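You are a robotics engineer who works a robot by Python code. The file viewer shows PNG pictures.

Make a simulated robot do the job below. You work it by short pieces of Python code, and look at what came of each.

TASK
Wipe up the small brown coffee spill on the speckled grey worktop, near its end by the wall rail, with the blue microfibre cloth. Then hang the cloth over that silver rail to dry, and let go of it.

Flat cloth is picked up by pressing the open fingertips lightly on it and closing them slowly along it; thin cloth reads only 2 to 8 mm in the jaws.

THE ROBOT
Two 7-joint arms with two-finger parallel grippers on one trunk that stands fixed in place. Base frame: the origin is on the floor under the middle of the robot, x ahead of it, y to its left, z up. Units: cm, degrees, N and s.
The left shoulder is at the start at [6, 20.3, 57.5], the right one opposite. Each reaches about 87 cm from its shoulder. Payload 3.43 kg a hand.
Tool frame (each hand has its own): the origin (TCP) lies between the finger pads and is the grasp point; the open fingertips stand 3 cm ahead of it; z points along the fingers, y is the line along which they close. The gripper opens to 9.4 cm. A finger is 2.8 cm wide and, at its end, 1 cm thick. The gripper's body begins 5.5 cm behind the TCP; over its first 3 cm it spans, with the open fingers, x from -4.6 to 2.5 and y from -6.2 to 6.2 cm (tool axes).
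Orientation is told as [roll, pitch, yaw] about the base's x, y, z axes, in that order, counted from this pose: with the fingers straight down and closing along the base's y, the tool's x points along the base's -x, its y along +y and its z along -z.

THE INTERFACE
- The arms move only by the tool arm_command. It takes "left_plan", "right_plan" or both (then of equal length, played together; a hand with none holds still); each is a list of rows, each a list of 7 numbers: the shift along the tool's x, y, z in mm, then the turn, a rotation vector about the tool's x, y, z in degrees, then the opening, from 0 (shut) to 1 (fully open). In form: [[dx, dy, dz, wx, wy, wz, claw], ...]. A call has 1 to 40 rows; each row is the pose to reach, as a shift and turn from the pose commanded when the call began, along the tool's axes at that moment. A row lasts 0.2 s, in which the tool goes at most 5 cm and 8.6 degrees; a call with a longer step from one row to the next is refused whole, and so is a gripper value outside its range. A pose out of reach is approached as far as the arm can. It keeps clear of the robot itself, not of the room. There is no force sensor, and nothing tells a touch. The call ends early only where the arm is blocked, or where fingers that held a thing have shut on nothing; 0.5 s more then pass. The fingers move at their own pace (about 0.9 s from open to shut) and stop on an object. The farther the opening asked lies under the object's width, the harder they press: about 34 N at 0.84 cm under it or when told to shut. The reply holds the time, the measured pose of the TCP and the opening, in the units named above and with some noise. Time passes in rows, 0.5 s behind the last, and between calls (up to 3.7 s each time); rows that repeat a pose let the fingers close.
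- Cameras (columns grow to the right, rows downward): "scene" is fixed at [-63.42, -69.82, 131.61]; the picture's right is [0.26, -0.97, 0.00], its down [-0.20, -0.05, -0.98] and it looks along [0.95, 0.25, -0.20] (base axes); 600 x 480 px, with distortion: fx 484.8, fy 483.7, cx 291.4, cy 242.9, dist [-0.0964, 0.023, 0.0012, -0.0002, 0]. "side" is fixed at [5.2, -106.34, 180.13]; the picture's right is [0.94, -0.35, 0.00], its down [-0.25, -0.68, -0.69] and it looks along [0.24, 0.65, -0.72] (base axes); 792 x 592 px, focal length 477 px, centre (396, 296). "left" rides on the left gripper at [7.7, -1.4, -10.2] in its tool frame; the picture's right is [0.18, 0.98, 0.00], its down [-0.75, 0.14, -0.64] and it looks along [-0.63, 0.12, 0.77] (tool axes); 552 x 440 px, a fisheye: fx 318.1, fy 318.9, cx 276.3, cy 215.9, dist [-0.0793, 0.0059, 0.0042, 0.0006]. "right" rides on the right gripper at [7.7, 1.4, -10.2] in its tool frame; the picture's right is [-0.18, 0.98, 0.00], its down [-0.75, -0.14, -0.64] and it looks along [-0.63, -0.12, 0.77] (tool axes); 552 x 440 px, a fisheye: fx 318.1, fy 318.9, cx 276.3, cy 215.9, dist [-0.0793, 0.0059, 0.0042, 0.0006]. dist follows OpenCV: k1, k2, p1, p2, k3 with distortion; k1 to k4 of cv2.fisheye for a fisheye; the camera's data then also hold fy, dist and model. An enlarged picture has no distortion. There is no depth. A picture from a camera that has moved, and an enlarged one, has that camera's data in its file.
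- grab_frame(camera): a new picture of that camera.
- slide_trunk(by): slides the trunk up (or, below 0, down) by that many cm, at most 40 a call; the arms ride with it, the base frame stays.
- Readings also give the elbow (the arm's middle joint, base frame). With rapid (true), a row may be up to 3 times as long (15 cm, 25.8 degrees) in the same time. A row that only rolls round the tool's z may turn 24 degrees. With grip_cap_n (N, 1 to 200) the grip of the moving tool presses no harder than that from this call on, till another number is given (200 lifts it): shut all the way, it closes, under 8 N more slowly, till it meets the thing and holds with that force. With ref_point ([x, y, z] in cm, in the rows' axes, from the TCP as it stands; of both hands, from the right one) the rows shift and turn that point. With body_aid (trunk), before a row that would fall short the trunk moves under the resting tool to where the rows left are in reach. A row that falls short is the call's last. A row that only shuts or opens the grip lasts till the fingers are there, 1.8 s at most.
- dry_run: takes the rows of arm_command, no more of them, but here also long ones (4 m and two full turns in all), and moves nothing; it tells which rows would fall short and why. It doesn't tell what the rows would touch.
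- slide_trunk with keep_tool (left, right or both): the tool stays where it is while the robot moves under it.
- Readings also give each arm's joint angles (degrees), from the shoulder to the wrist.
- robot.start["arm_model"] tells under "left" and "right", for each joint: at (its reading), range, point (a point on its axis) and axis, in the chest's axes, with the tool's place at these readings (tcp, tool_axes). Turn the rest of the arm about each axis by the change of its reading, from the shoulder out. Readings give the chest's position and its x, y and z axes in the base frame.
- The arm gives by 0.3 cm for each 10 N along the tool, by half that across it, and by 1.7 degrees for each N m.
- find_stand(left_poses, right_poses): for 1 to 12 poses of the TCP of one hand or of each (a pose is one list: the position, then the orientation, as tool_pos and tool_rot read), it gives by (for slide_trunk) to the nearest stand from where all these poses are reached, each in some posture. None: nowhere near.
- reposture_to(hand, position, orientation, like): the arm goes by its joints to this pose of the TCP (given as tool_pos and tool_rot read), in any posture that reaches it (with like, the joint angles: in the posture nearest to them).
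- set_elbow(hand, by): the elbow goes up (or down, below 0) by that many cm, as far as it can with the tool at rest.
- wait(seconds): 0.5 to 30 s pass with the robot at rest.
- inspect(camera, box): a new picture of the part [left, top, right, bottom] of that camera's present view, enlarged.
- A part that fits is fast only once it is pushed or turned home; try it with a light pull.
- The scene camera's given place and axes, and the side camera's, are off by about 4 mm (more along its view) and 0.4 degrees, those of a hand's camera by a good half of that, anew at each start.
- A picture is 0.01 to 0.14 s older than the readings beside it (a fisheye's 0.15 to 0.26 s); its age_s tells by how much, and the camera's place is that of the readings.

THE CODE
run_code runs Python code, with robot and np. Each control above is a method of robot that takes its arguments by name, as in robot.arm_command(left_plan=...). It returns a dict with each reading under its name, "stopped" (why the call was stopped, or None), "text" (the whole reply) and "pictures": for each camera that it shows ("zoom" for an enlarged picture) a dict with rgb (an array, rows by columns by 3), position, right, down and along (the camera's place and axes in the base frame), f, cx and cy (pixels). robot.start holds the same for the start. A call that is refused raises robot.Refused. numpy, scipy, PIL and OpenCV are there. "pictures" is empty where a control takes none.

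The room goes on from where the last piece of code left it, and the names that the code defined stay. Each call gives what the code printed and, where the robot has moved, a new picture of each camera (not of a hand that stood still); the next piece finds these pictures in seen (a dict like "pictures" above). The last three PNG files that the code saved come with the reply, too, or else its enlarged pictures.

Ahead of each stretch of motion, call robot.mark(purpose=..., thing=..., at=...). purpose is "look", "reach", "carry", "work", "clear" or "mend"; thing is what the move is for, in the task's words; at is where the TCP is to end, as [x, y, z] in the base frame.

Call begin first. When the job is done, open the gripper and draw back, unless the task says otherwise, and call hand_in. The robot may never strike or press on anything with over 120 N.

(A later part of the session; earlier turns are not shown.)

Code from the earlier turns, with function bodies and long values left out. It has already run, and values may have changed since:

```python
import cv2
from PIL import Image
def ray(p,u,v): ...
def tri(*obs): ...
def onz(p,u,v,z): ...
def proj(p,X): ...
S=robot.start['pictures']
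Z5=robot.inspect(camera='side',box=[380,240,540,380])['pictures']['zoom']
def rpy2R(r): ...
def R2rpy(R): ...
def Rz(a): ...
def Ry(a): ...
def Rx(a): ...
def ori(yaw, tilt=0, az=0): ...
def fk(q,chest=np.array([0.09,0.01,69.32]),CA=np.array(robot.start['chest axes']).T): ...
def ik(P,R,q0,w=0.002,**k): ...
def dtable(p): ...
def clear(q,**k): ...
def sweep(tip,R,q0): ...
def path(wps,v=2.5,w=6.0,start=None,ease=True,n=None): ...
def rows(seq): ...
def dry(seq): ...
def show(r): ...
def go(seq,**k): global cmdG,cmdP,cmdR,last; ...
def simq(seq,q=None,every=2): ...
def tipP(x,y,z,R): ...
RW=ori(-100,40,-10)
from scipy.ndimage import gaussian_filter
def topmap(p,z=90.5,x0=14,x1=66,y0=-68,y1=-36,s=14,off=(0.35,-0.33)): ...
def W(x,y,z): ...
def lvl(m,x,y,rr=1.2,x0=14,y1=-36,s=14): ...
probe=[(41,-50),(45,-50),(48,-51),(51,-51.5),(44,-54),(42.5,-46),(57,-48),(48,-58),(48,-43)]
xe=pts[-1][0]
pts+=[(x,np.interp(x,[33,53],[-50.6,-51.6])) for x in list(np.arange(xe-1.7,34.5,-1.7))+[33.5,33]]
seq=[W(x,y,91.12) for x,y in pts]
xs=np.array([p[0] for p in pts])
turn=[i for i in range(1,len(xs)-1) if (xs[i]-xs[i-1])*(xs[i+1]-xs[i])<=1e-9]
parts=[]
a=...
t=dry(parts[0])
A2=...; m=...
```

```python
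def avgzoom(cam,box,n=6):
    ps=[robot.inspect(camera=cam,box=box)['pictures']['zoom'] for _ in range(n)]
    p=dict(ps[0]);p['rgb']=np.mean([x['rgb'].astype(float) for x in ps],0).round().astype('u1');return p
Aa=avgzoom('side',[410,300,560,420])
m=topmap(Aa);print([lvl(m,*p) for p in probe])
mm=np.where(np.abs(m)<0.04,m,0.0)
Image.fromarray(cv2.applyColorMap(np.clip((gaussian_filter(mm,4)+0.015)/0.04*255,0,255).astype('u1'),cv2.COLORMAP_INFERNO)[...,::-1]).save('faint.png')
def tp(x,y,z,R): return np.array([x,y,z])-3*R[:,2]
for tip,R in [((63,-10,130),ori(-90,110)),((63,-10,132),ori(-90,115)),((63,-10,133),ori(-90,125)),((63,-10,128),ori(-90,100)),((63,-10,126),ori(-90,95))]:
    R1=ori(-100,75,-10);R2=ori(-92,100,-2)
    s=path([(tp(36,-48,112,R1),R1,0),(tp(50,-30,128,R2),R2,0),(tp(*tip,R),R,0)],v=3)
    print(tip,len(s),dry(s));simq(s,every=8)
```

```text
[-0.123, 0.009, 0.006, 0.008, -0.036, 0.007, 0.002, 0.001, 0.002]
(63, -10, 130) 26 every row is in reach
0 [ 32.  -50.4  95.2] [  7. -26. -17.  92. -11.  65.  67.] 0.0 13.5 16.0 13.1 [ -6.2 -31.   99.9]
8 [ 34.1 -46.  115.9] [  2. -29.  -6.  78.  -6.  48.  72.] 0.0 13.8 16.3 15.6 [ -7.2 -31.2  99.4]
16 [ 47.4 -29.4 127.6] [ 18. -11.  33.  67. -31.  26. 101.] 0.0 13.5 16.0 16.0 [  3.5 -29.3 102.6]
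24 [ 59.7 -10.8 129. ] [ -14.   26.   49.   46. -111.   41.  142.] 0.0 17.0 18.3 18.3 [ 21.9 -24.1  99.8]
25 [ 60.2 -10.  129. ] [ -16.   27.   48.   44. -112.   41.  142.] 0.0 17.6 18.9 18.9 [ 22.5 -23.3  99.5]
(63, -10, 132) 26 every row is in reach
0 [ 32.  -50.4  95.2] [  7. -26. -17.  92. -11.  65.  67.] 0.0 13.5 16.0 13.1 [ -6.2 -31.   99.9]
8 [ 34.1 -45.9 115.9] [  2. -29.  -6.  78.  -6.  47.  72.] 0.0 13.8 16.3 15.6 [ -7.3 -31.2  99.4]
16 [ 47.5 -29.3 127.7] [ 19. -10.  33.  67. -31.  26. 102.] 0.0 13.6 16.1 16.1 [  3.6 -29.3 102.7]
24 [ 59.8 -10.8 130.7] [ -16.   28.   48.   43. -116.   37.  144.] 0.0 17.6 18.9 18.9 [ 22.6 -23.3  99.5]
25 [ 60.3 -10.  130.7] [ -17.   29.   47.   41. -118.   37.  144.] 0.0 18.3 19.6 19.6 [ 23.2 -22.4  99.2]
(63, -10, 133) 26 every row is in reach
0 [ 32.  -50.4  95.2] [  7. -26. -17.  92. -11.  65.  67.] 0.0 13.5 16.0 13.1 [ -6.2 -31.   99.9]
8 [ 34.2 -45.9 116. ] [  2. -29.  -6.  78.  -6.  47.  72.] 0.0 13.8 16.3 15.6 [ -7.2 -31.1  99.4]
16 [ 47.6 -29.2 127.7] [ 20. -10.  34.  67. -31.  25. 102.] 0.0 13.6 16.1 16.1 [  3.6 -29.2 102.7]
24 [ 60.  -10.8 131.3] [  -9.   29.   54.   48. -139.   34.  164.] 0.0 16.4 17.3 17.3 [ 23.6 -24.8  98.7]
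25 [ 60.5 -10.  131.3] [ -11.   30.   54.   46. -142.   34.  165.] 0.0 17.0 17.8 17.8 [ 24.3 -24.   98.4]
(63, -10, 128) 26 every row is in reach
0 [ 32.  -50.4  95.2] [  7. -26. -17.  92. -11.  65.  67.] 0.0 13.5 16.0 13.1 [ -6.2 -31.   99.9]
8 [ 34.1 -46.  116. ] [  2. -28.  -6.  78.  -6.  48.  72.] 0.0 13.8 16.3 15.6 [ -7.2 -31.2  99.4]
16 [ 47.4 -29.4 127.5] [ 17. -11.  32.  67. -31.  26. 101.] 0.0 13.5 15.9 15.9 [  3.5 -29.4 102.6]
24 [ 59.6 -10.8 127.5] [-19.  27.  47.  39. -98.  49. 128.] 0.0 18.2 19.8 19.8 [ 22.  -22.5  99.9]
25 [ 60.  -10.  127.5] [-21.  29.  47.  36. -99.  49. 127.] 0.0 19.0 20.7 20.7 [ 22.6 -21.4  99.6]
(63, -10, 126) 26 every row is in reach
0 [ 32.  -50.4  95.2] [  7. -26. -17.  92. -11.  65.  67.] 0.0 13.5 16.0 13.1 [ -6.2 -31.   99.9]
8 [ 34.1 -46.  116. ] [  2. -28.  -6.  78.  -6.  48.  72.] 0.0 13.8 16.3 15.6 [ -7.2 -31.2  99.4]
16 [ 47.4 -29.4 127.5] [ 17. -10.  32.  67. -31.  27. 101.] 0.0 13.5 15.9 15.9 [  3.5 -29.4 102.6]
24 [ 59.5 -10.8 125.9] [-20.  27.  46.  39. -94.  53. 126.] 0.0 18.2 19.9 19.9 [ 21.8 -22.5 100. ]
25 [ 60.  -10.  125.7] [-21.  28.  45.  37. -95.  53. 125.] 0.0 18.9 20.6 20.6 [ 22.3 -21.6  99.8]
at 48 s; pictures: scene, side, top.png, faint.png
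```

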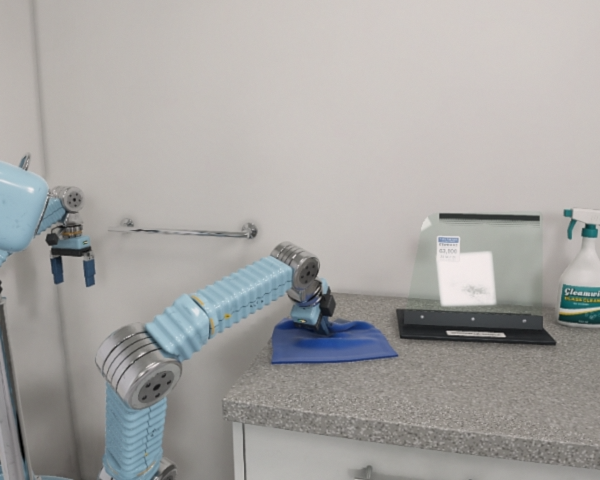

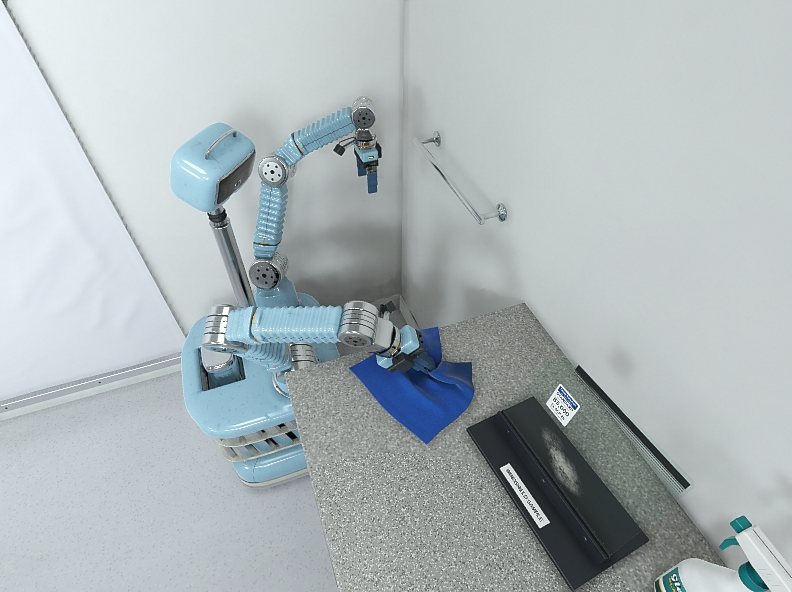

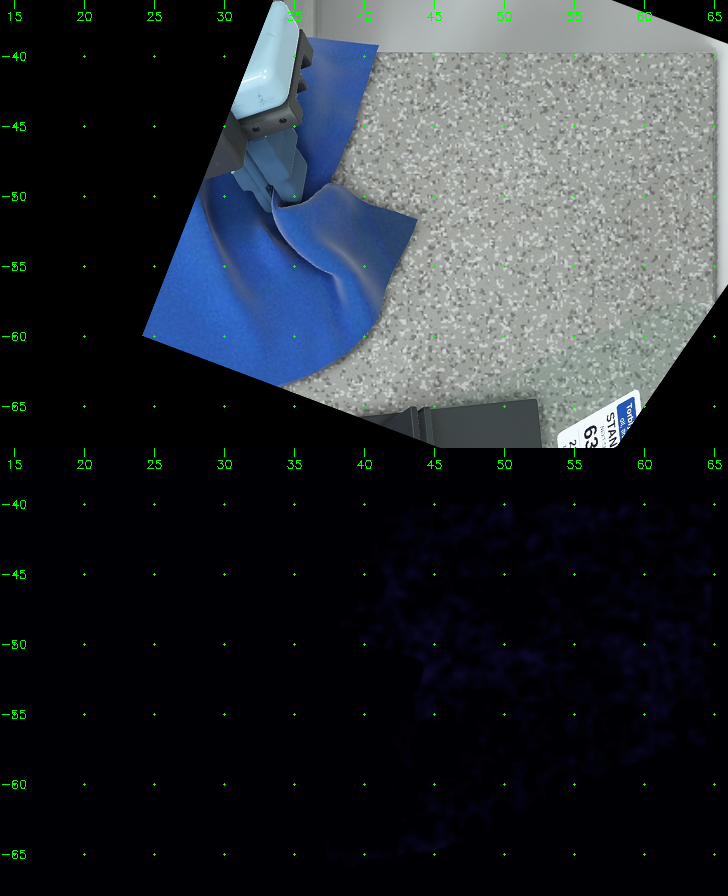

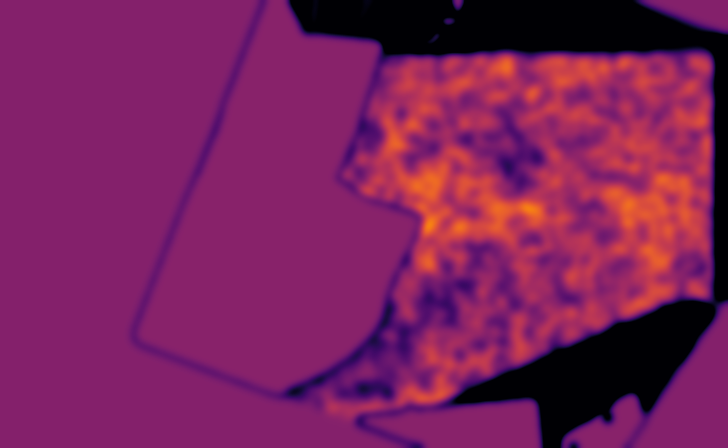

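```python
sa=path([W(38,-50.8,91.15),W(53,-50.6,91.15)],v=1.0)
R1=ori(-100,50,-10);R2=ori(-96,82,-6)
sb=path([(tp(55,-50,98,R1),R1,0),(tp(53,-42,119,R2),R2,0)],v=2.0,start=sa[-1])
print(len(sa),len(sb));t=dry(sa+sb);print(t);simq(sa+sb,every=4)
if t.startswith('every'):
    robot.mark(purpose='work',thing='coffee spill',at=[float(x) for x in sa[-1][0].round(1)])
    r=go(sa)
    if not r['stopped']:
        robot.mark(purpose='carry',thing='blue microfibre cloth',at=[float(x) for x in sb[-1][0].round(1)])
        r=go(sb)
    A2=robot.inspect(camera='side',box=[330,280,550,450])['pictures']['zoom'];m=topmap(A2)
    print([lvl(m,*p) for p in probe])
    def zoomat(cam,X,h,name):
        u,v=proj(S[cam],X);H_,W_=S[cam]['rgb'].shape[:2]
        p=robot.inspect(camera=cam,box=[int(u-h*W_/H_),int(v-h),int(u+h*W_/H_),int(v+h)])['pictures']['zoom']
        Image.fromarray(p['rgb']).save(name);return p
    B1=zoomat('scene',(53,-42,109),80,'b1.png');B2=zoomat('side',(53,-42,109),80,'b2.png')
```

```text
23 16
every row is in reach
0 [ 32.3 -50.4  94.2] [  7. -26. -17.  93. -12.  65.  67.] 0.0 13.4 15.8 12.9 [ -5.8 -31.1 100. ]
4 [ 35.8 -50.6  94.2] [  6. -21. -17.  89. -11.  63.  68.] 0.0 12.0 14.3 12.8 [ -2.9 -31.8 100.7]
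8 [ 39.6 -50.6  94.2] [  6. -15. -17.  86. -10.  62.  69.] 0.0 11.0 13.3 12.8 [  0.4 -32.5 101.2]
12 [ 43.4 -50.6  94.2] [  5.  -9. -17.  81.  -9.  61.  70.] 0.0 10.6 12.8 12.8 [  3.8 -32.9 101.5]
16 [ 47.2 -50.6  94.2] [  5.  -3. -17.  75.  -7.  61.  71.] 0.0 10.3 12.6 12.6 [  7.5 -33.2 101.4]
20 [ 51.1 -50.5  94.2] [  5.   3. -18.  68.  -6.  62.  71.] 0.0 10.1 12.1 12.1 [ 11.3 -33.4 100.9]
24 [ 52.3 -50.2  96.1] [  4.   4. -17.  65.  -5.  61.  72.] 0.0 10.1 12.1 12.1 [ 12.  -33.4 100.8]
28 [ 52.7 -48.7 103.6] [  2.   2. -15.  62.  -5.  56.  73.] 0.0 10.5 12.6 12.6 [ 10.4 -33.  101.2]
32 [ 52.1 -46.3 110.8] [ -1.  -1. -11.  59.  -6.  51.  75.] 0.0 10.8 13.0 13.0 [  8.9 -32.7 101.5]
36 [ 50.6 -42.7 117.7] [ -5.  -4.  -6.  59. -12.  44.  79.] 0.0 11.1 13.4 13.4 [  7.1 -32.4 101.7]
38 [ 50.  -41.7 119.4] [ -5.  -5.  -4.  59. -14.  43.  81.] 0.0 11.1 13.4 13.4 [  6.5 -32.3 101.8]
t 52.7 stopped None pos [51.79, -50.41, 94.39] rot [40.0, -0.2, -100.0] w 0.41 q [5.9, 4.3, -16.1, 66.6, -5.9, 62.6, 71.6] elbow [11.9, -33.4, 100.94] chest [0.08, -0.06, 69.38]
   cmd [ 52.01 -50.42  94.22] [  40.    0. -100.] err [-0.22  0.01  0.17] clear 10.0 12.0 12.0
t 57.2 stopped None pos [49.88, -41.76, 119.62] rot [82.1, -0.1, -96.1] w 0.41 q [-3.9, -5.5, -2.8, 58.5, -13.9, 43.1, 80.7] elbow [6.41, -32.14, 101.83] chest [0.09, -0.07, 69.38]
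   cmd [ 50.05 -41.69 119.42] [ 82.   0. -96.] err [-0.17 -0.07  0.2 ] clear 11.1 13.5 13.5
[0.002, 0.004, 0.001, 0.005, -0.001, 0.003, 0.008, 0.003, 0.003]
at 58 s; pictures: scene, right, side, top.png, b1.png, b2.png
```

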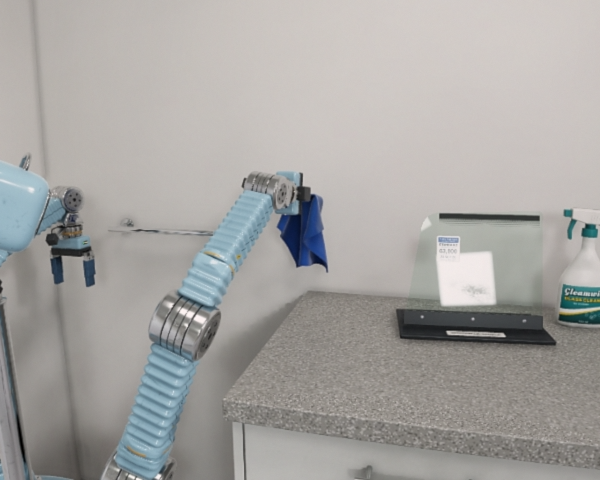

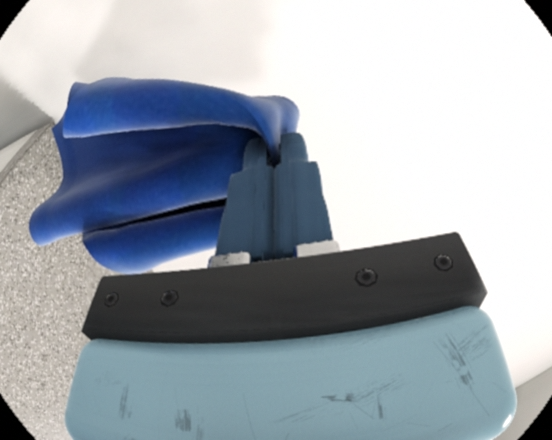

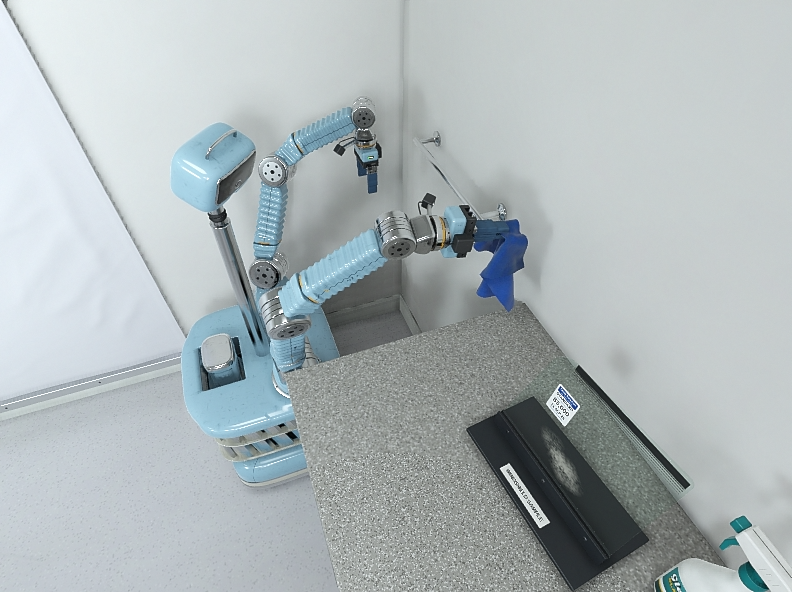

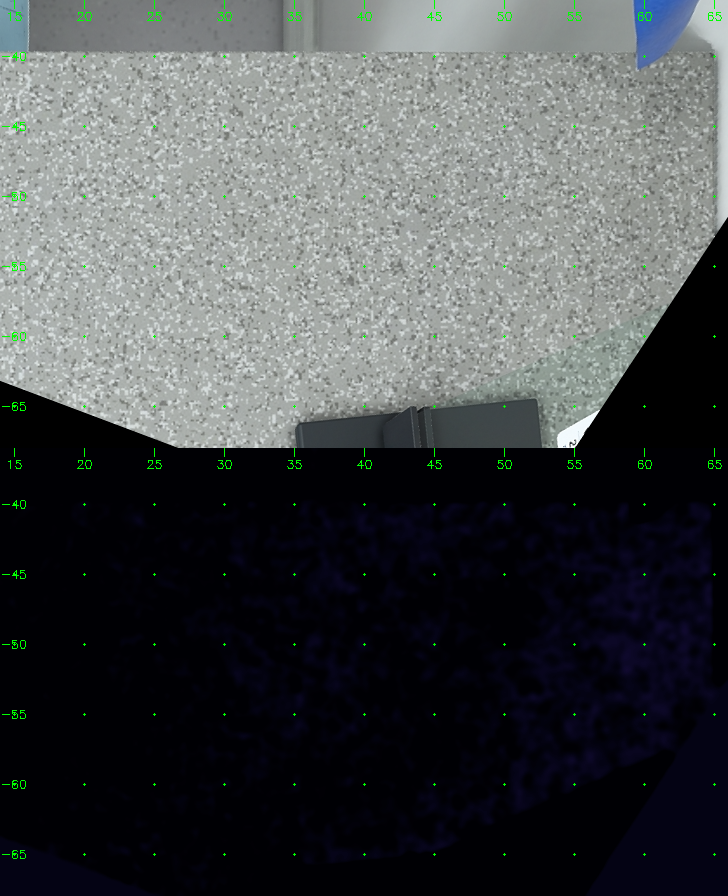

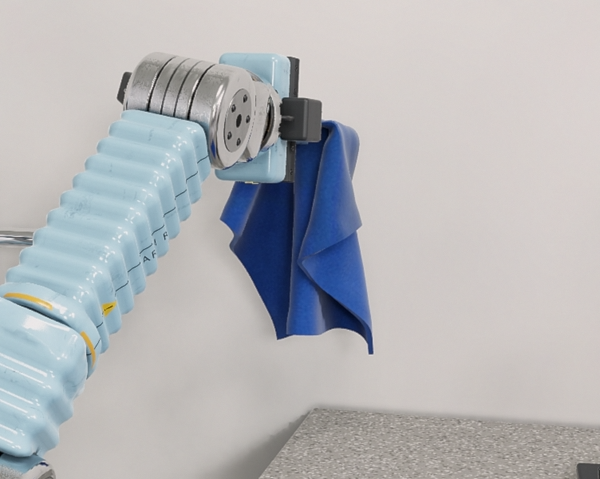

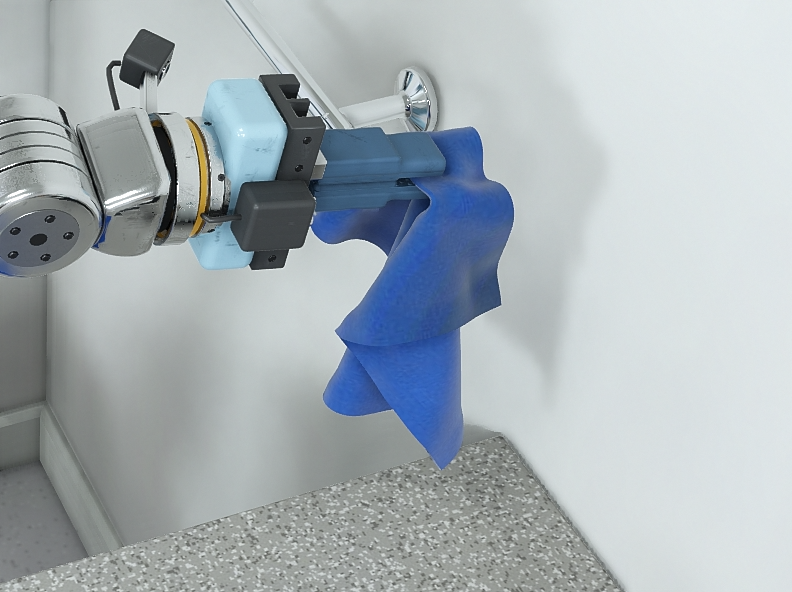

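```python
H=seen['right']
for n,a,b in [('low right corner',(372,354),(443,470)),('top right corner',(361,225),(501,304)),('right fold',(298,262),(336,331)),('mid bottom fold',(300,335),(327,405))]:
    X,e=tri((B1,*a),(B2,*b));print(n,X,e,proj(H,X).round())
for n,a,c in [('low left corner',(277,340),(52,127)),('left fold',(221,218),(64,135)),('mid bottom fold',(300,335),(32,240))]:
    print(n,tri((B1,*a),(H,*c)))
def projN(p,X):
    d=X-p['position'];c=np.stack([d@p['right'],d@p['down'],d@p['along']],-1)
    x=c[:,0]/c[:,2];y=c[:,1]/c[:,2]
    if p.get('model')=='fisheye':
        rr=np.hypot(x,y);th=np.arctan(rr);k=p['dist'];td=th*(1+k[0]*th**2+k[1]*th**4+k[2]*th**6+k[3]*th**8);x=x*td/rr;y=y*td/rr
    return p['cx']+p['f']*x,p['cy']+p.get('fy',p['f'])*y
def bluemask(p):
    h=cv2.cvtColor(p['rgb'],cv2.COLOR_RGB2HSV);return (h[...,0]>103)&(h[...,0]<125)&(h[...,1]>70)
def hull(ps,c,half=(12,14,16),st=0.4):
    g=np.stack(np.meshgrid(*[np.arange(c[i]-half[i],c[i]+half[i],st) for i in range(3)],indexing='ij'),-1).reshape(-1,3)
    ok=np.ones(len(g),bool)
    for p in ps:
        M=cv2.dilate(bluemask(p).astype('u1'),np.ones((7,7),'u1'))>0;u,v=projN(p,g);u=u.round().astype(int);v=v.round().astype(int)
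        ins=(u>=0)&(v>=0)&(u<M.shape[1])&(v<M.shape[0]);o=np.zeros(len(g),bool);o[ins]=M[v[ins],u[ins]]
        if p.get('model')=='fisheye': o[~ins]=True
        ok&=o
    G=g[ok]
    for z in np.arange(np.floor(G[:,2].min()),G[:,2].max(),2):
        s=G[(G[:,2]>=z)&(G[:,2]<z+2)]
        if len(s): print(z,'x',s[:,0].min().round(1),s[:,0].max().round(1),'y',s[:,1].min().round(1),s[:,1].max().round(1))
    return G
G=hull([B1,B2,H],(52,-42,109))
```

```text
low right corner [ 54.67 -47.82  99.04] [0.12, 0.12] [ 82. 229.]
top right corner [ 57.58 -45.91 109.95] [0.41, 0.41] [176. 179.]
right fold [ 48.77 -42.59 108.08] [0.18, 0.18] [ 83. 242.]
mid bottom fold [ 48.95 -42.74 101.87] [0.18, 0.18] [ 36. 241.]
low left corner (array([ 58.49, -38.51,  98.63]), [0.04, 0.04])
left fold (array([ 49.34, -36.14, 111.32]), [0.16, 0.16])
mid bottom fold (array([ 48.93, -42.69, 101.63]), [0.23, 0.23])
97.0 x 55.6 62.0 y -47.2 -37.2
99.0 x 52.8 63.6 y -48.4 -36.4
101.0 x 48.8 63.6 y -48.0 -36.0
103.0 x 48.4 63.6 y -48.4 -35.6
105.0 x 49.2 62.8 y -48.0 -35.2
107.0 x 48.4 63.6 y -48.0 -31.6
109.0 x 48.0 63.6 y -47.6 -31.6
111.0 x 45.2 63.6 y -47.2 -32.4
113.0 x 47.2 60.8 y -46.8 -36.0
115.0 x 47.2 59.6 y -46.8 -32.4
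117.0 x 40.8 58.0 y -47.2 -38.8
119.0 x 40.0 56.0 y -46.8 -42.8
at 58 s; pictures: none, as the robot has not moved
```

```python
def O(tilt,az): return ori(-90+az,tilt,az)
def T(x,y,z,tilt,az,g=0):
    R=O(tilt,az);return (tp(x,y,z,R),R,g)
sc=path([T(53.5,-33,128,98,-3),T(58,-19,131,108,4),T(63.0,-9,130,112,9)],v=2.0)
sd=path([T(63.2,-9,123,108,8),T(62.5,-9,115,88,4),T(59,-9,111.5,80,2),T(54.5,-9,108.5,80,0)],v=2.0,start=sc[-1])
print(len(sc),len(sd),dry((sc+sd)[:40]));simq(sc+sd,every=3)
```

```text
21 14 every row is in reach
0 [ 50.  -41.3 120. ] [ -4.  -5.  -3.  58. -14.  42.  81.] 0.0 11.2 13.5 13.5 [  6.6 -32.2 101.8]
3 [ 50.2 -37.6 124.4] [ -6.  -3.   3.  55. -22.  39.  87.] 0.0 11.6 13.9 13.9 [  7.5 -31.7 101.9]
6 [ 50.5 -32.9 127.5] [ -9.  -3.   9.  57. -35.  32.  98.] 0.0 12.0 14.3 14.3 [  7.8 -31.3 102.1]
9 [ 51.8 -27.6 129. ] [-12.   0.  13.  57. -48.  29. 109.] 0.0 12.6 14.9 14.9 [  9.4 -30.5 102.2]
12 [ 54.  -21.8 130. ] [-18.   6.  15.  56. -62.  26. 121.] 0.0 13.6 15.9 15.9 [ 12.2 -29.1 102.2]
15 [ 56.4 -16.4 130. ] [-23.  11.  14.  53. -75.  24. 132.] 0.0 15.1 17.3 17.3 [ 15. -27. 102.]
18 [ 59.2 -11.1 129.3] [-28.  18.  12.  50. -84.  22. 141.] 0.0 17.0 19.1 19.1 [ 18.1 -24.3 101.5]
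21 [ 60.3  -9.4 128.3] [-29.  20.  10.  50. -89.  21. 148.] 0.0 17.5 19.6 19.6 [ 18.7 -23.5 101.3]
24 [ 60.4  -9.4 122.9] [ -28.   14.    8.   66. -107.   22.  170.] 0.0 16.0 18.2 18.2 [ 16.1 -25.7 102. ]
27 [ 59.9  -9.3 116.8] [-28.  12.  10.  72. -84.  32. 150.] 0.0 15.6 17.8 17.8 [ 14.9 -26.4 102.2]
30 [ 56.5  -9.1 112.4] [-29.   8.  13.  77. -73.  45. 143.] 0.0 15.0 17.4 17.4 [ 12.9 -27.2 102.5]
33 [ 52.1  -9.  109.3] [-31.   1.  14.  90. -79.  48. 153.] 0.0 13.6 16.1 16.1 [  9.3 -29.2 102.6]
34 [ 51.5  -9.  109. ] [-31.   1.  14.  91. -80.  49. 154.] 0.0 13.5 15.9 15.9 [  8.9 -29.4 102.6]
at 63 s; pictures: scene, side
```

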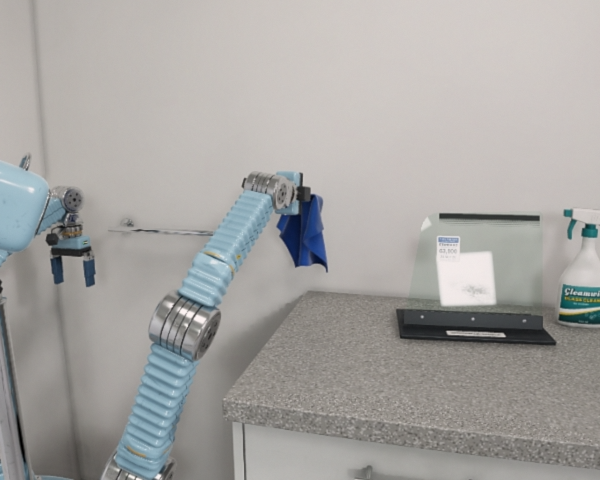

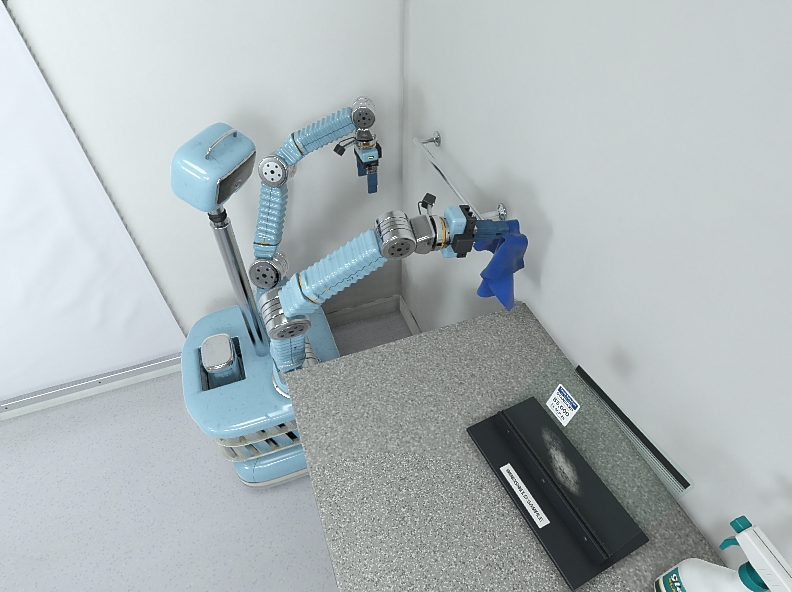

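```python
sc=path([T(53.5,-33,128,96,-3),T(58,-19,130.5,105,3),T(62.8,-9,129.2,108,8)],v=2.0)
t=dry(sc);print(t)
if t.startswith('every'):
    robot.mark(purpose='carry',thing='blue microfibre cloth',at=[float(x) for x in sc[-1][0].round(1)])
    r=go(sc)
    B1=zoomat('scene',(60,-9,117),70,'b1.png');B2=zoomat('side',(60,-9,117),65,'b2.png')
```

```text
every row is in reach
t 68.6 stopped None pos [59.83, -9.22, 128.39] rot [108.2, -0.3, -81.9] w 0.41 q [-29.7, 20.1, 12.7, 47.3, -79.9, 25.8, 135.9] elbow [18.72, -23.27, 101.36] chest [0.14, -0.04, 69.42]
   cmd [ 59.97  -9.4  128.27] [108.  -0. -82.] err [-0.14  0.18  0.12] clear 17.8 19.9 19.9
at 69 s; pictures: scene, right, side, b1.png, b2.png
```

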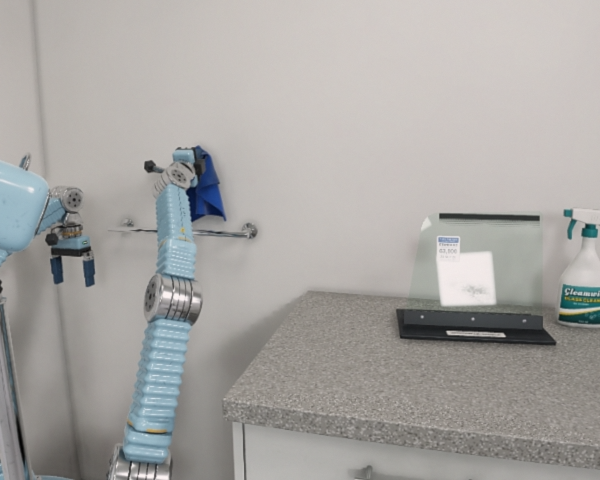

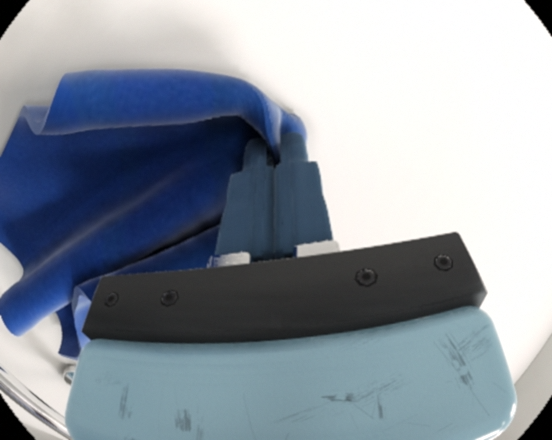

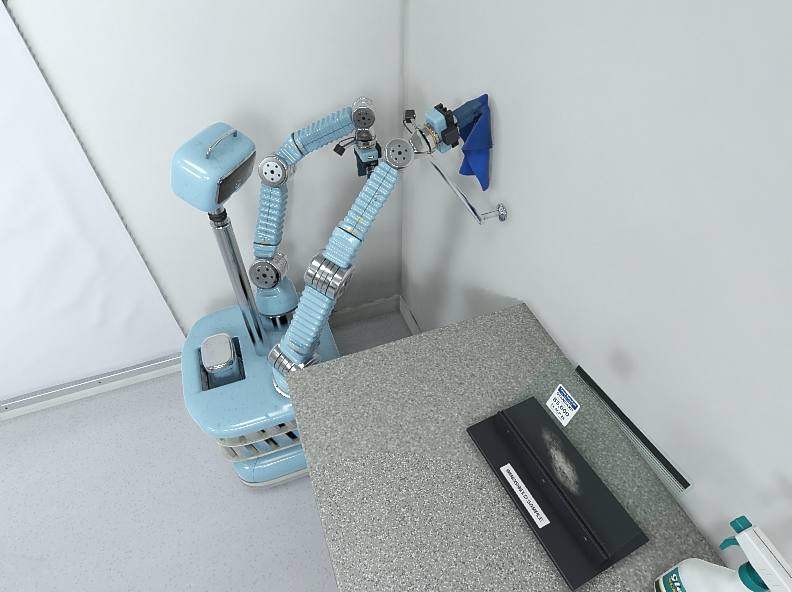

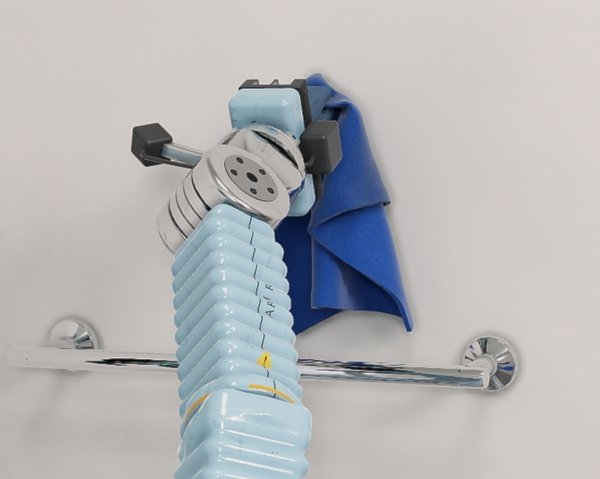

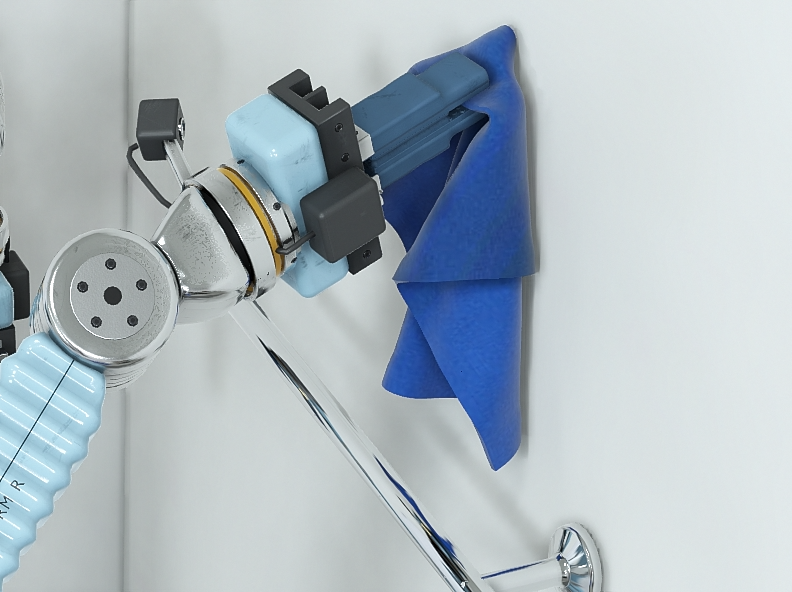

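```python
H=seen['right']
for n,a,b in [('low right corner',(410,331),(495,471)),('top right corner',(390,202),(539,271)),('right fold',(309,229),(393,280)),('mid bottom fold',(314,307),(383,386)),('top',(317,73),(505,25))]:
    X,e=tri((B1,*a),(B2,*b));print(n,X,e,proj(H,X).round())
print('mid fold hand',tri((H,12,333),(B2,383,386)))
print('corner hand',tri((H,59,353),(B2,495,471)))
print('flange',proj(H,(65.45,-23.1,106.94)),'rail',proj(H,(59.05,-20,106.7)))
P=np.array(r['right_tool_pos']);R=rpy2R(r['right_tool_rot'])
for c in [(-1.4,1.2,3),(1.4,1.2,3)]: X=P+R@np.array(c);print(X.round(2),proj(B2,X).round())
# wall from the worktop's back edge
print([onz(Z5,*uv,90.5) for uv in [(672,266),(730,342),(790,420)]])
C=robot.inspect(camera='right',box=[0,290,150,410])['pictures']['zoom']
L=robot.grab_frame(camera='left')['pictures']['left'];Image.fromarray(L['rgb']).save('l.png');Image.fromarray(C['rgb']).save('c.png')
```

```text
low right corner [ 63.18 -16.66 109.69] [0.09, 0.09] [ 56. 351.]
top right corner [ 65.57 -14.17 120.33] [0.07, 0.07] [154. 271.]
right fold [ 59.29  -9.56 118.56] [0.13, 0.13] [ 74. 289.]
mid bottom fold [ 59.25  -9.78 112.05] [0.09, 0.09] [  0. 319.]
top [ 65.17  -8.   131.17] [0.15, 0.15] [293. 126.]
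mid fold hand (array([ 58.77, -10.55, 112.7 ]), [0.0, 0.0])
corner hand (array([ 63.06, -16.79, 109.93]), [0.02, 0.02])
flange [ 83.08166996 378.04560372] rail [ 53.67933625 417.17617293]
[ 62.48 -10.25 130.47] [479.  67.]
[ 62.08  -7.47 130.46] [447.  46.]
[array([ 65.47, -40.24,  90.5 ]), array([ 65.45, -46.71,  90.5 ]), array([ 65.46, -52.92,  90.5 ])]
at 69 s; pictures: l.png, c.png
```

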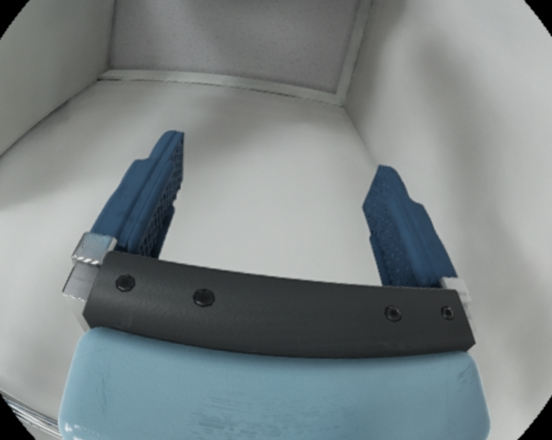

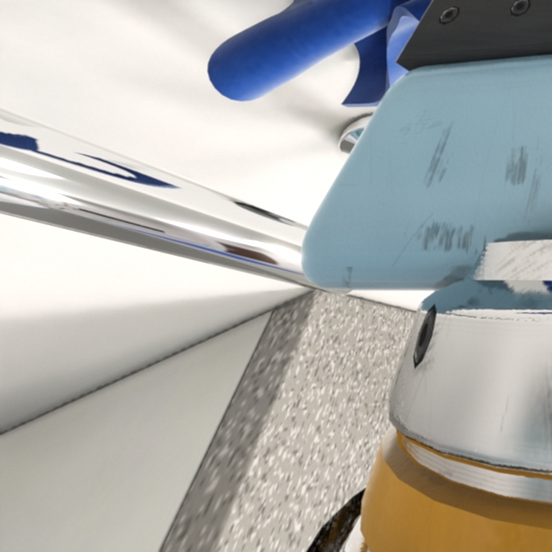

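```python
sd=path([T(63.9,-8.6,127,108,6),T(64.0,-6.5,121.5,102,4)],v=0.9)
t=dry(sd);print(t);simq(sd,every=3)
if t.startswith('every'):
    robot.mark(purpose='carry',thing='blue microfibre cloth',at=[float(x) for x in sd[-1][0].round(1)])
    r=go(sd)
    B1=zoomat('scene',(60,-7,112),60,'b1.png');B2=zoomat('side',(60,-7,112),55,'b2.png')
```

```text
every row is in reach
0 [ 60.1  -9.4 128.1] [-30.  21.  12.  47. -81.  26. 137.] 0.0 17.9 20.0 20.0 [ 19.  -23.1 101.3]
3 [ 61.1  -8.9 126.1] [-31.  20.   8.  52. -90.  25. 149.] 0.0 17.8 20.0 20.0 [ 18.6 -23.1 101.4]
6 [ 61.1  -8.2 123.9] [-32.  19.   7.  58. -93.  28. 154.] 0.0 17.6 19.9 19.9 [ 17.9 -23.5 101.6]
9 [ 61.1  -7.1 121.6] [-33.  18.   7.  62. -96.  30. 157.] 0.0 17.6 19.9 19.9 [ 17.5 -23.5 101.8]
11 [ 61.1  -6.7 120.9] [-34.  18.   7.  63. -96.  31. 158.] 0.0 17.6 19.9 19.9 [ 17.4 -23.5 101.8]
t 71.6 stopped None pos [61.0, -6.59, 121.03] rot [102.2, 0.0, -85.8] w 0.41 q [-34.4, 17.4, 6.1, 63.4, -96.3, 31.2, 158.6] elbow [17.07, -23.64, 101.8] chest [0.13, -0.04, 69.42]
   cmd [ 61.07  -6.7  120.88] [102.  -0. -86.] err [-0.07  0.11  0.15] clear 17.6 20.0 20.0
at 72 s; pictures: scene, right, side, b1.png, b2.png
```

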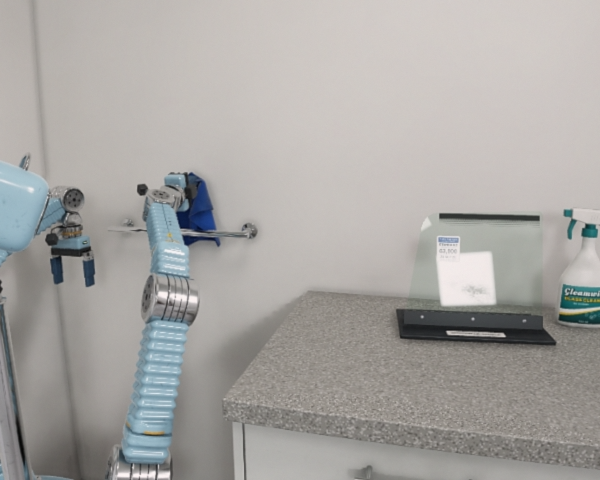

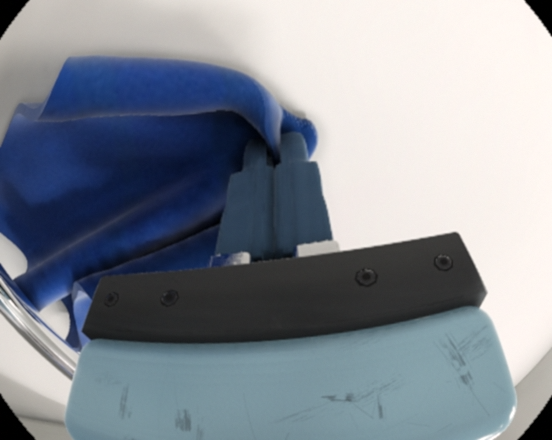

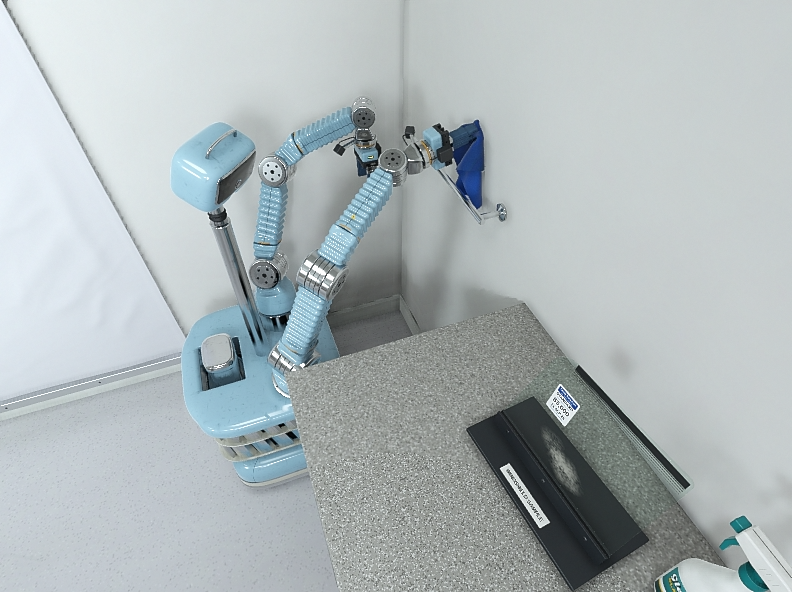

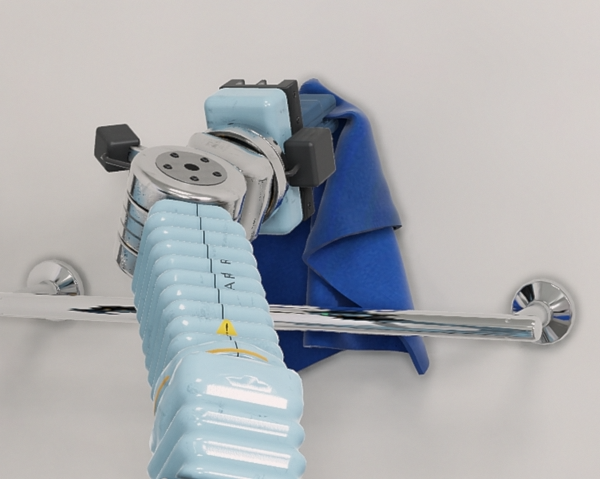

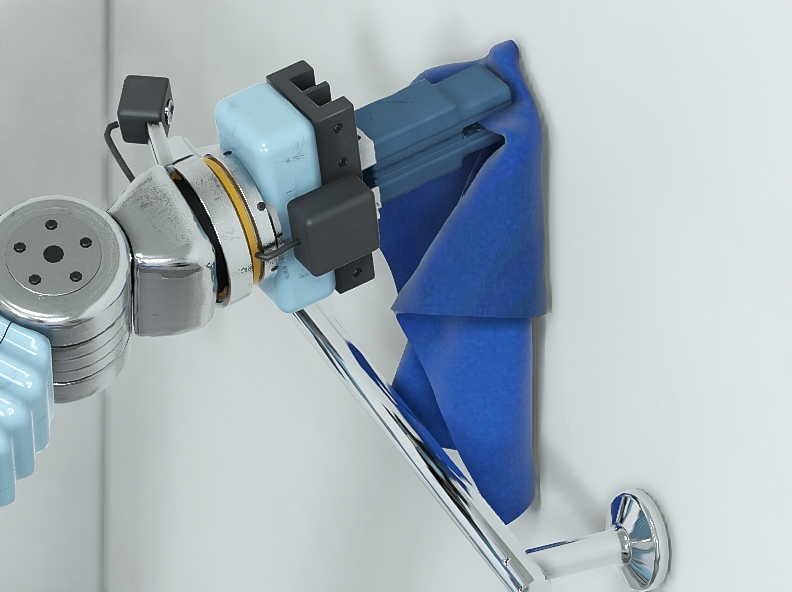

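```python
for tl in (95,85):
    se=path([T(58,-6.5,119.5,tl+3,2),T(52,-6.5,115.5,tl,0)],v=1.0)
    sf=path([T(49.5,-6.5,110,tl,0),T(51,-6.5,105,tl,0)],v=1.0,start=se[-1])
    print(len(se),len(sf),dry(se+sf));simq(se+sf,every=4)
```

```text
16 14 every row is in reach
0 [ 60.8  -6.7 120.8] [-34.  17.   6.  64. -96.  32. 159.] 0.0 17.6 19.9 19.9 [ 17.1 -23.6 101.9]
4 [ 57.3  -6.6 119.9] [-37.  12.   7.  71. -96.  37. 160.] 0.0 16.6 19.1 19.1 [ 14.4 -25.1 102.5]
8 [ 53.8  -6.6 118.5] [-39.   7.   8.  79. -97.  43. 162.] 0.0 15.5 18.0 18.0 [ 11.9 -26.7 102.8]
12 [ 50.5  -6.5 116.5] [-41.   3.   9.  87. -98.  48. 165.] 0.0 14.3 16.9 16.9 [  9.7 -28.2 102.8]
16 [ 48.8  -6.5 115. ] [-42.   1.  10.  92. -99.  50. 167.] 0.0 13.7 16.2 16.2 [  8.5 -29.1 102.7]
20 [ 46.9  -6.5 111.9] [-121.   -7.  -62.  101. -106.   59.  172.] 0.02 11.0 13.2 13.2 [ 10.  -32.4 101.5]
24 [ 46.6  -6.5 108.4] [-129.  -16.  -64.  108. -113.   67.  172.] 0.84 8.1 9.9 9.9 [ 13.4 -35.4  99.5]
28 [ 47.8  -6.5 105. ] [-129.  -20.  -65.  113. -116.   68.  172.] 2.04 6.3 7.9 7.9 [ 15.1 -37.1  98.1]
29 [ 48.   -6.5 104.7] [-129.  -20.  -65.  113. -116.   68.  172.] 2.15 6.2 7.8 7.8 [ 15.2 -37.2  98. ]
16 14 every row is in reach
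0 [ 60.8  -6.7 120.9] [-34.  18.   6.  63. -95.  32. 157.] 0.0 17.6 20.0 20.0 [ 17.1 -23.5 101.9]
4 [ 57.2  -6.6 120.3] [-36.  14.  10.  64. -83.  42. 145.] 0.0 17.1 19.6 19.6 [ 15.3 -24.3 102.4]
8 [ 53.7  -6.6 119.1] [-38.  11.  12.  67. -78.  51. 142.] 0.0 16.5 19.1 19.1 [ 13.4 -25.2 102.8]
12 [ 50.5  -6.5 117.1] [-40.   6.  12.  76. -81.  54. 148.] 0.0 15.3 17.9 17.9 [ 11.  -26.9 102.9]
16 [ 48.8  -6.5 115.5] [-41.   3.  13.  82. -82.  56. 151.] 0.0 14.6 17.1 17.1 [  9.7 -27.9 102.9]
20 [ 46.9  -6.5 112.4] [-41.  -1.  13.  92. -85.  56. 158.] 0.0 13.3 15.8 15.8 [  7.8 -29.6 102.6]
24 [ 46.6  -6.5 108.9] [-41.  -3.  12. 100. -89.  54. 166.] 0.0 12.7 15.1 15.1 [  6.8 -30.4 102.4]
28 [ 47.8  -6.5 105.5] [-54.  -3.  -3. 106. -94.  52. 172.] 0.13 12.5 14.8 14.8 [  7.3 -30.7 102.3]
29 [ 48.   -6.5 105.3] [-123.   -8.  -66.  106.  -99.   60.  172.] 0.03 10.6 12.8 12.8 [ 10.5 -32.8 101.3]
at 72 s; pictures: scene, side
```

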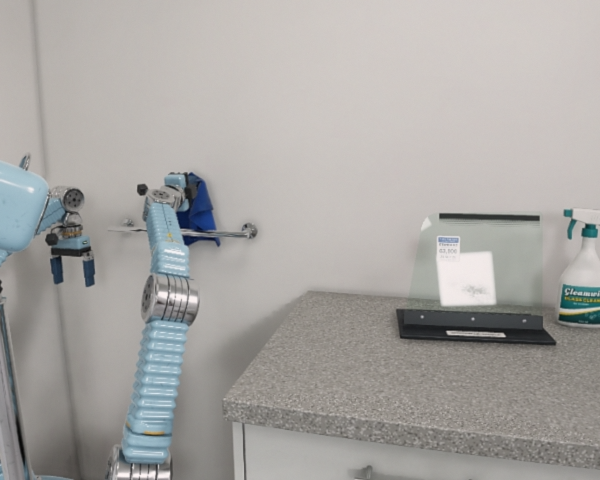

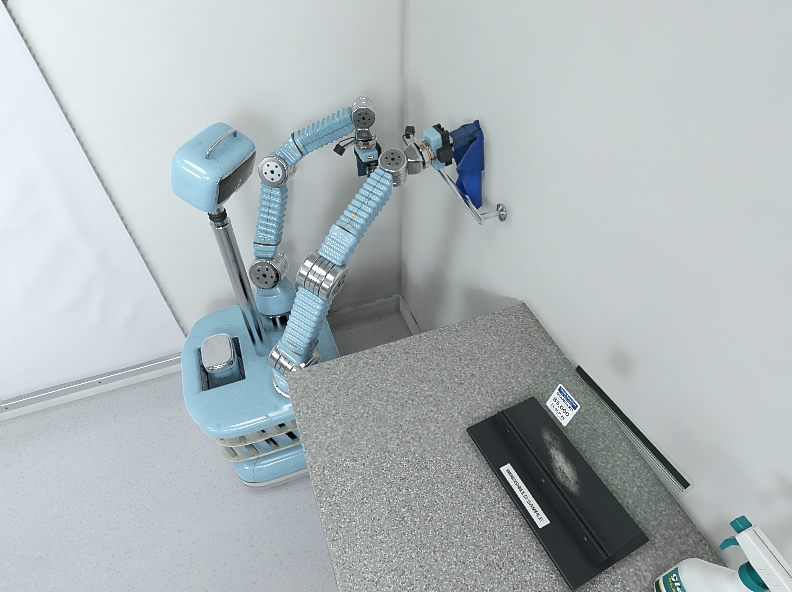

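```python
se=path([T(58,-6.5,120.3,98,2),T(52.3,-6.5,117.3,94,0)],v=1.0)
robot.mark(purpose='carry',thing='blue microfibre cloth',at=[float(x) for x in se[-1][0].round(1)])
r=go(se)
B1=zoomat('scene',(58,-7,109),55,'b1.png');B2=zoomat('side',(57,-7,110),50,'b2.png')
```

```text
t 76.1 stopped None pos [49.09, -6.51, 117.23] rot [94.2, -0.2, -89.9] w 0.41 q [-42.0, 2.4, 10.3, 85.7, -93.9, 50.7, 160.4] elbow [9.36, -28.34, 102.78] chest [0.11, -0.05, 69.42]
   cmd [ 49.31  -6.5  117.09] [ 94.  -0. -90.] err [-0.22 -0.01  0.14] clear 14.2 16.8 16.8
at 76 s; pictures: scene, right, side, b1.png, b2.png
```

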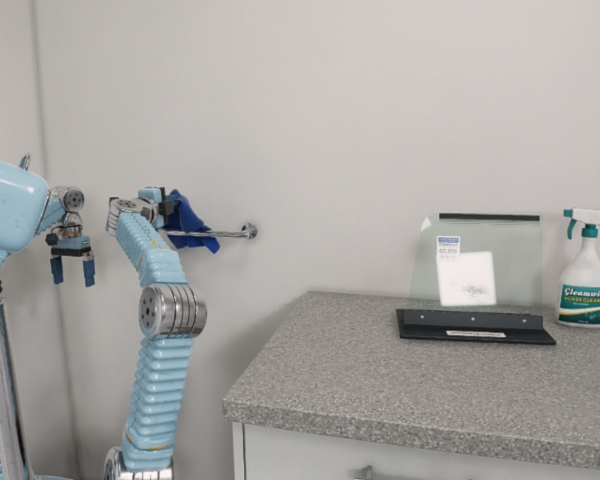

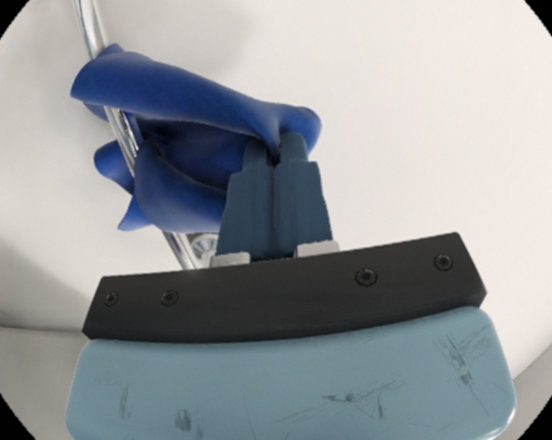

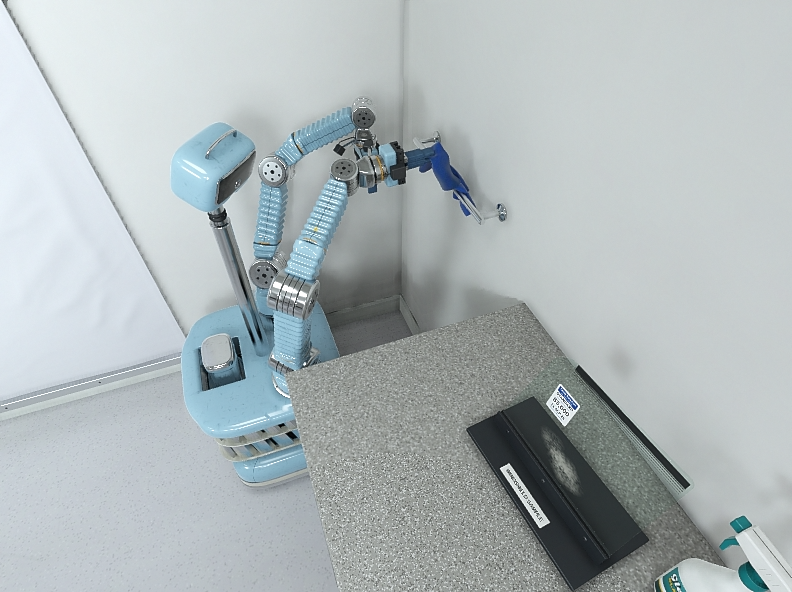

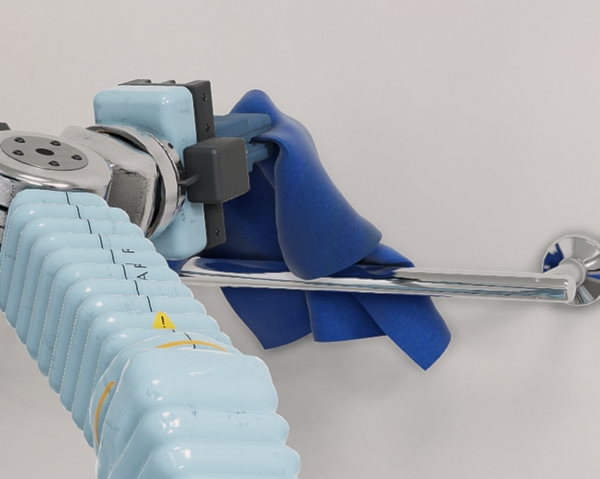

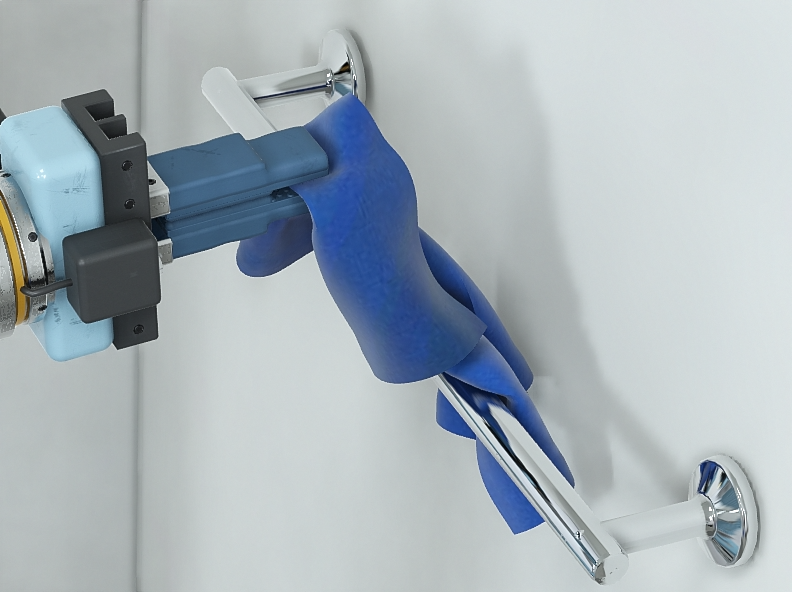

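```python
H=seen['right']
for n,a,b in [('low right corner',(425,371),(514,534)),('top right corner',(382,235),(486,328)),('right fold',(303,279),(385,381)),('mid bottom fold',(316,341),(440,428)),('low left corner',(266,350),(533,381))]:
    X,e=tri((B1,*a),(B2,*b));print(n,X,e,proj(H,X).round())
print('left fold',tri((H,71,96),(B2,243,273)))
C=robot.inspect(camera='right',box=[40,10,300,270])['pictures']['zoom']
```

```text
low right corner [ 60.58 -13.88 100.47] [0.16, 0.16] [113. 226.]
top right corner [ 59.42 -11.45 109.96] [0.49, 0.49] [190. 192.]
right fold [ 55.94  -8.07 106.86] [0.38, 0.38] [127. 191.]
mid bottom fold [ 60.03  -6.51 102.01] [0.13, 0.13] [ 89. 161.]
low left corner [69.07  1.51 98.38] [0.96, 0.96] [76. 68.]
left fold (array([5.2430e+01, 5.0000e-02, 1.0818e+02]), [0.04, 0.04])
at 76 s; pictures: 108_zoom.png
```

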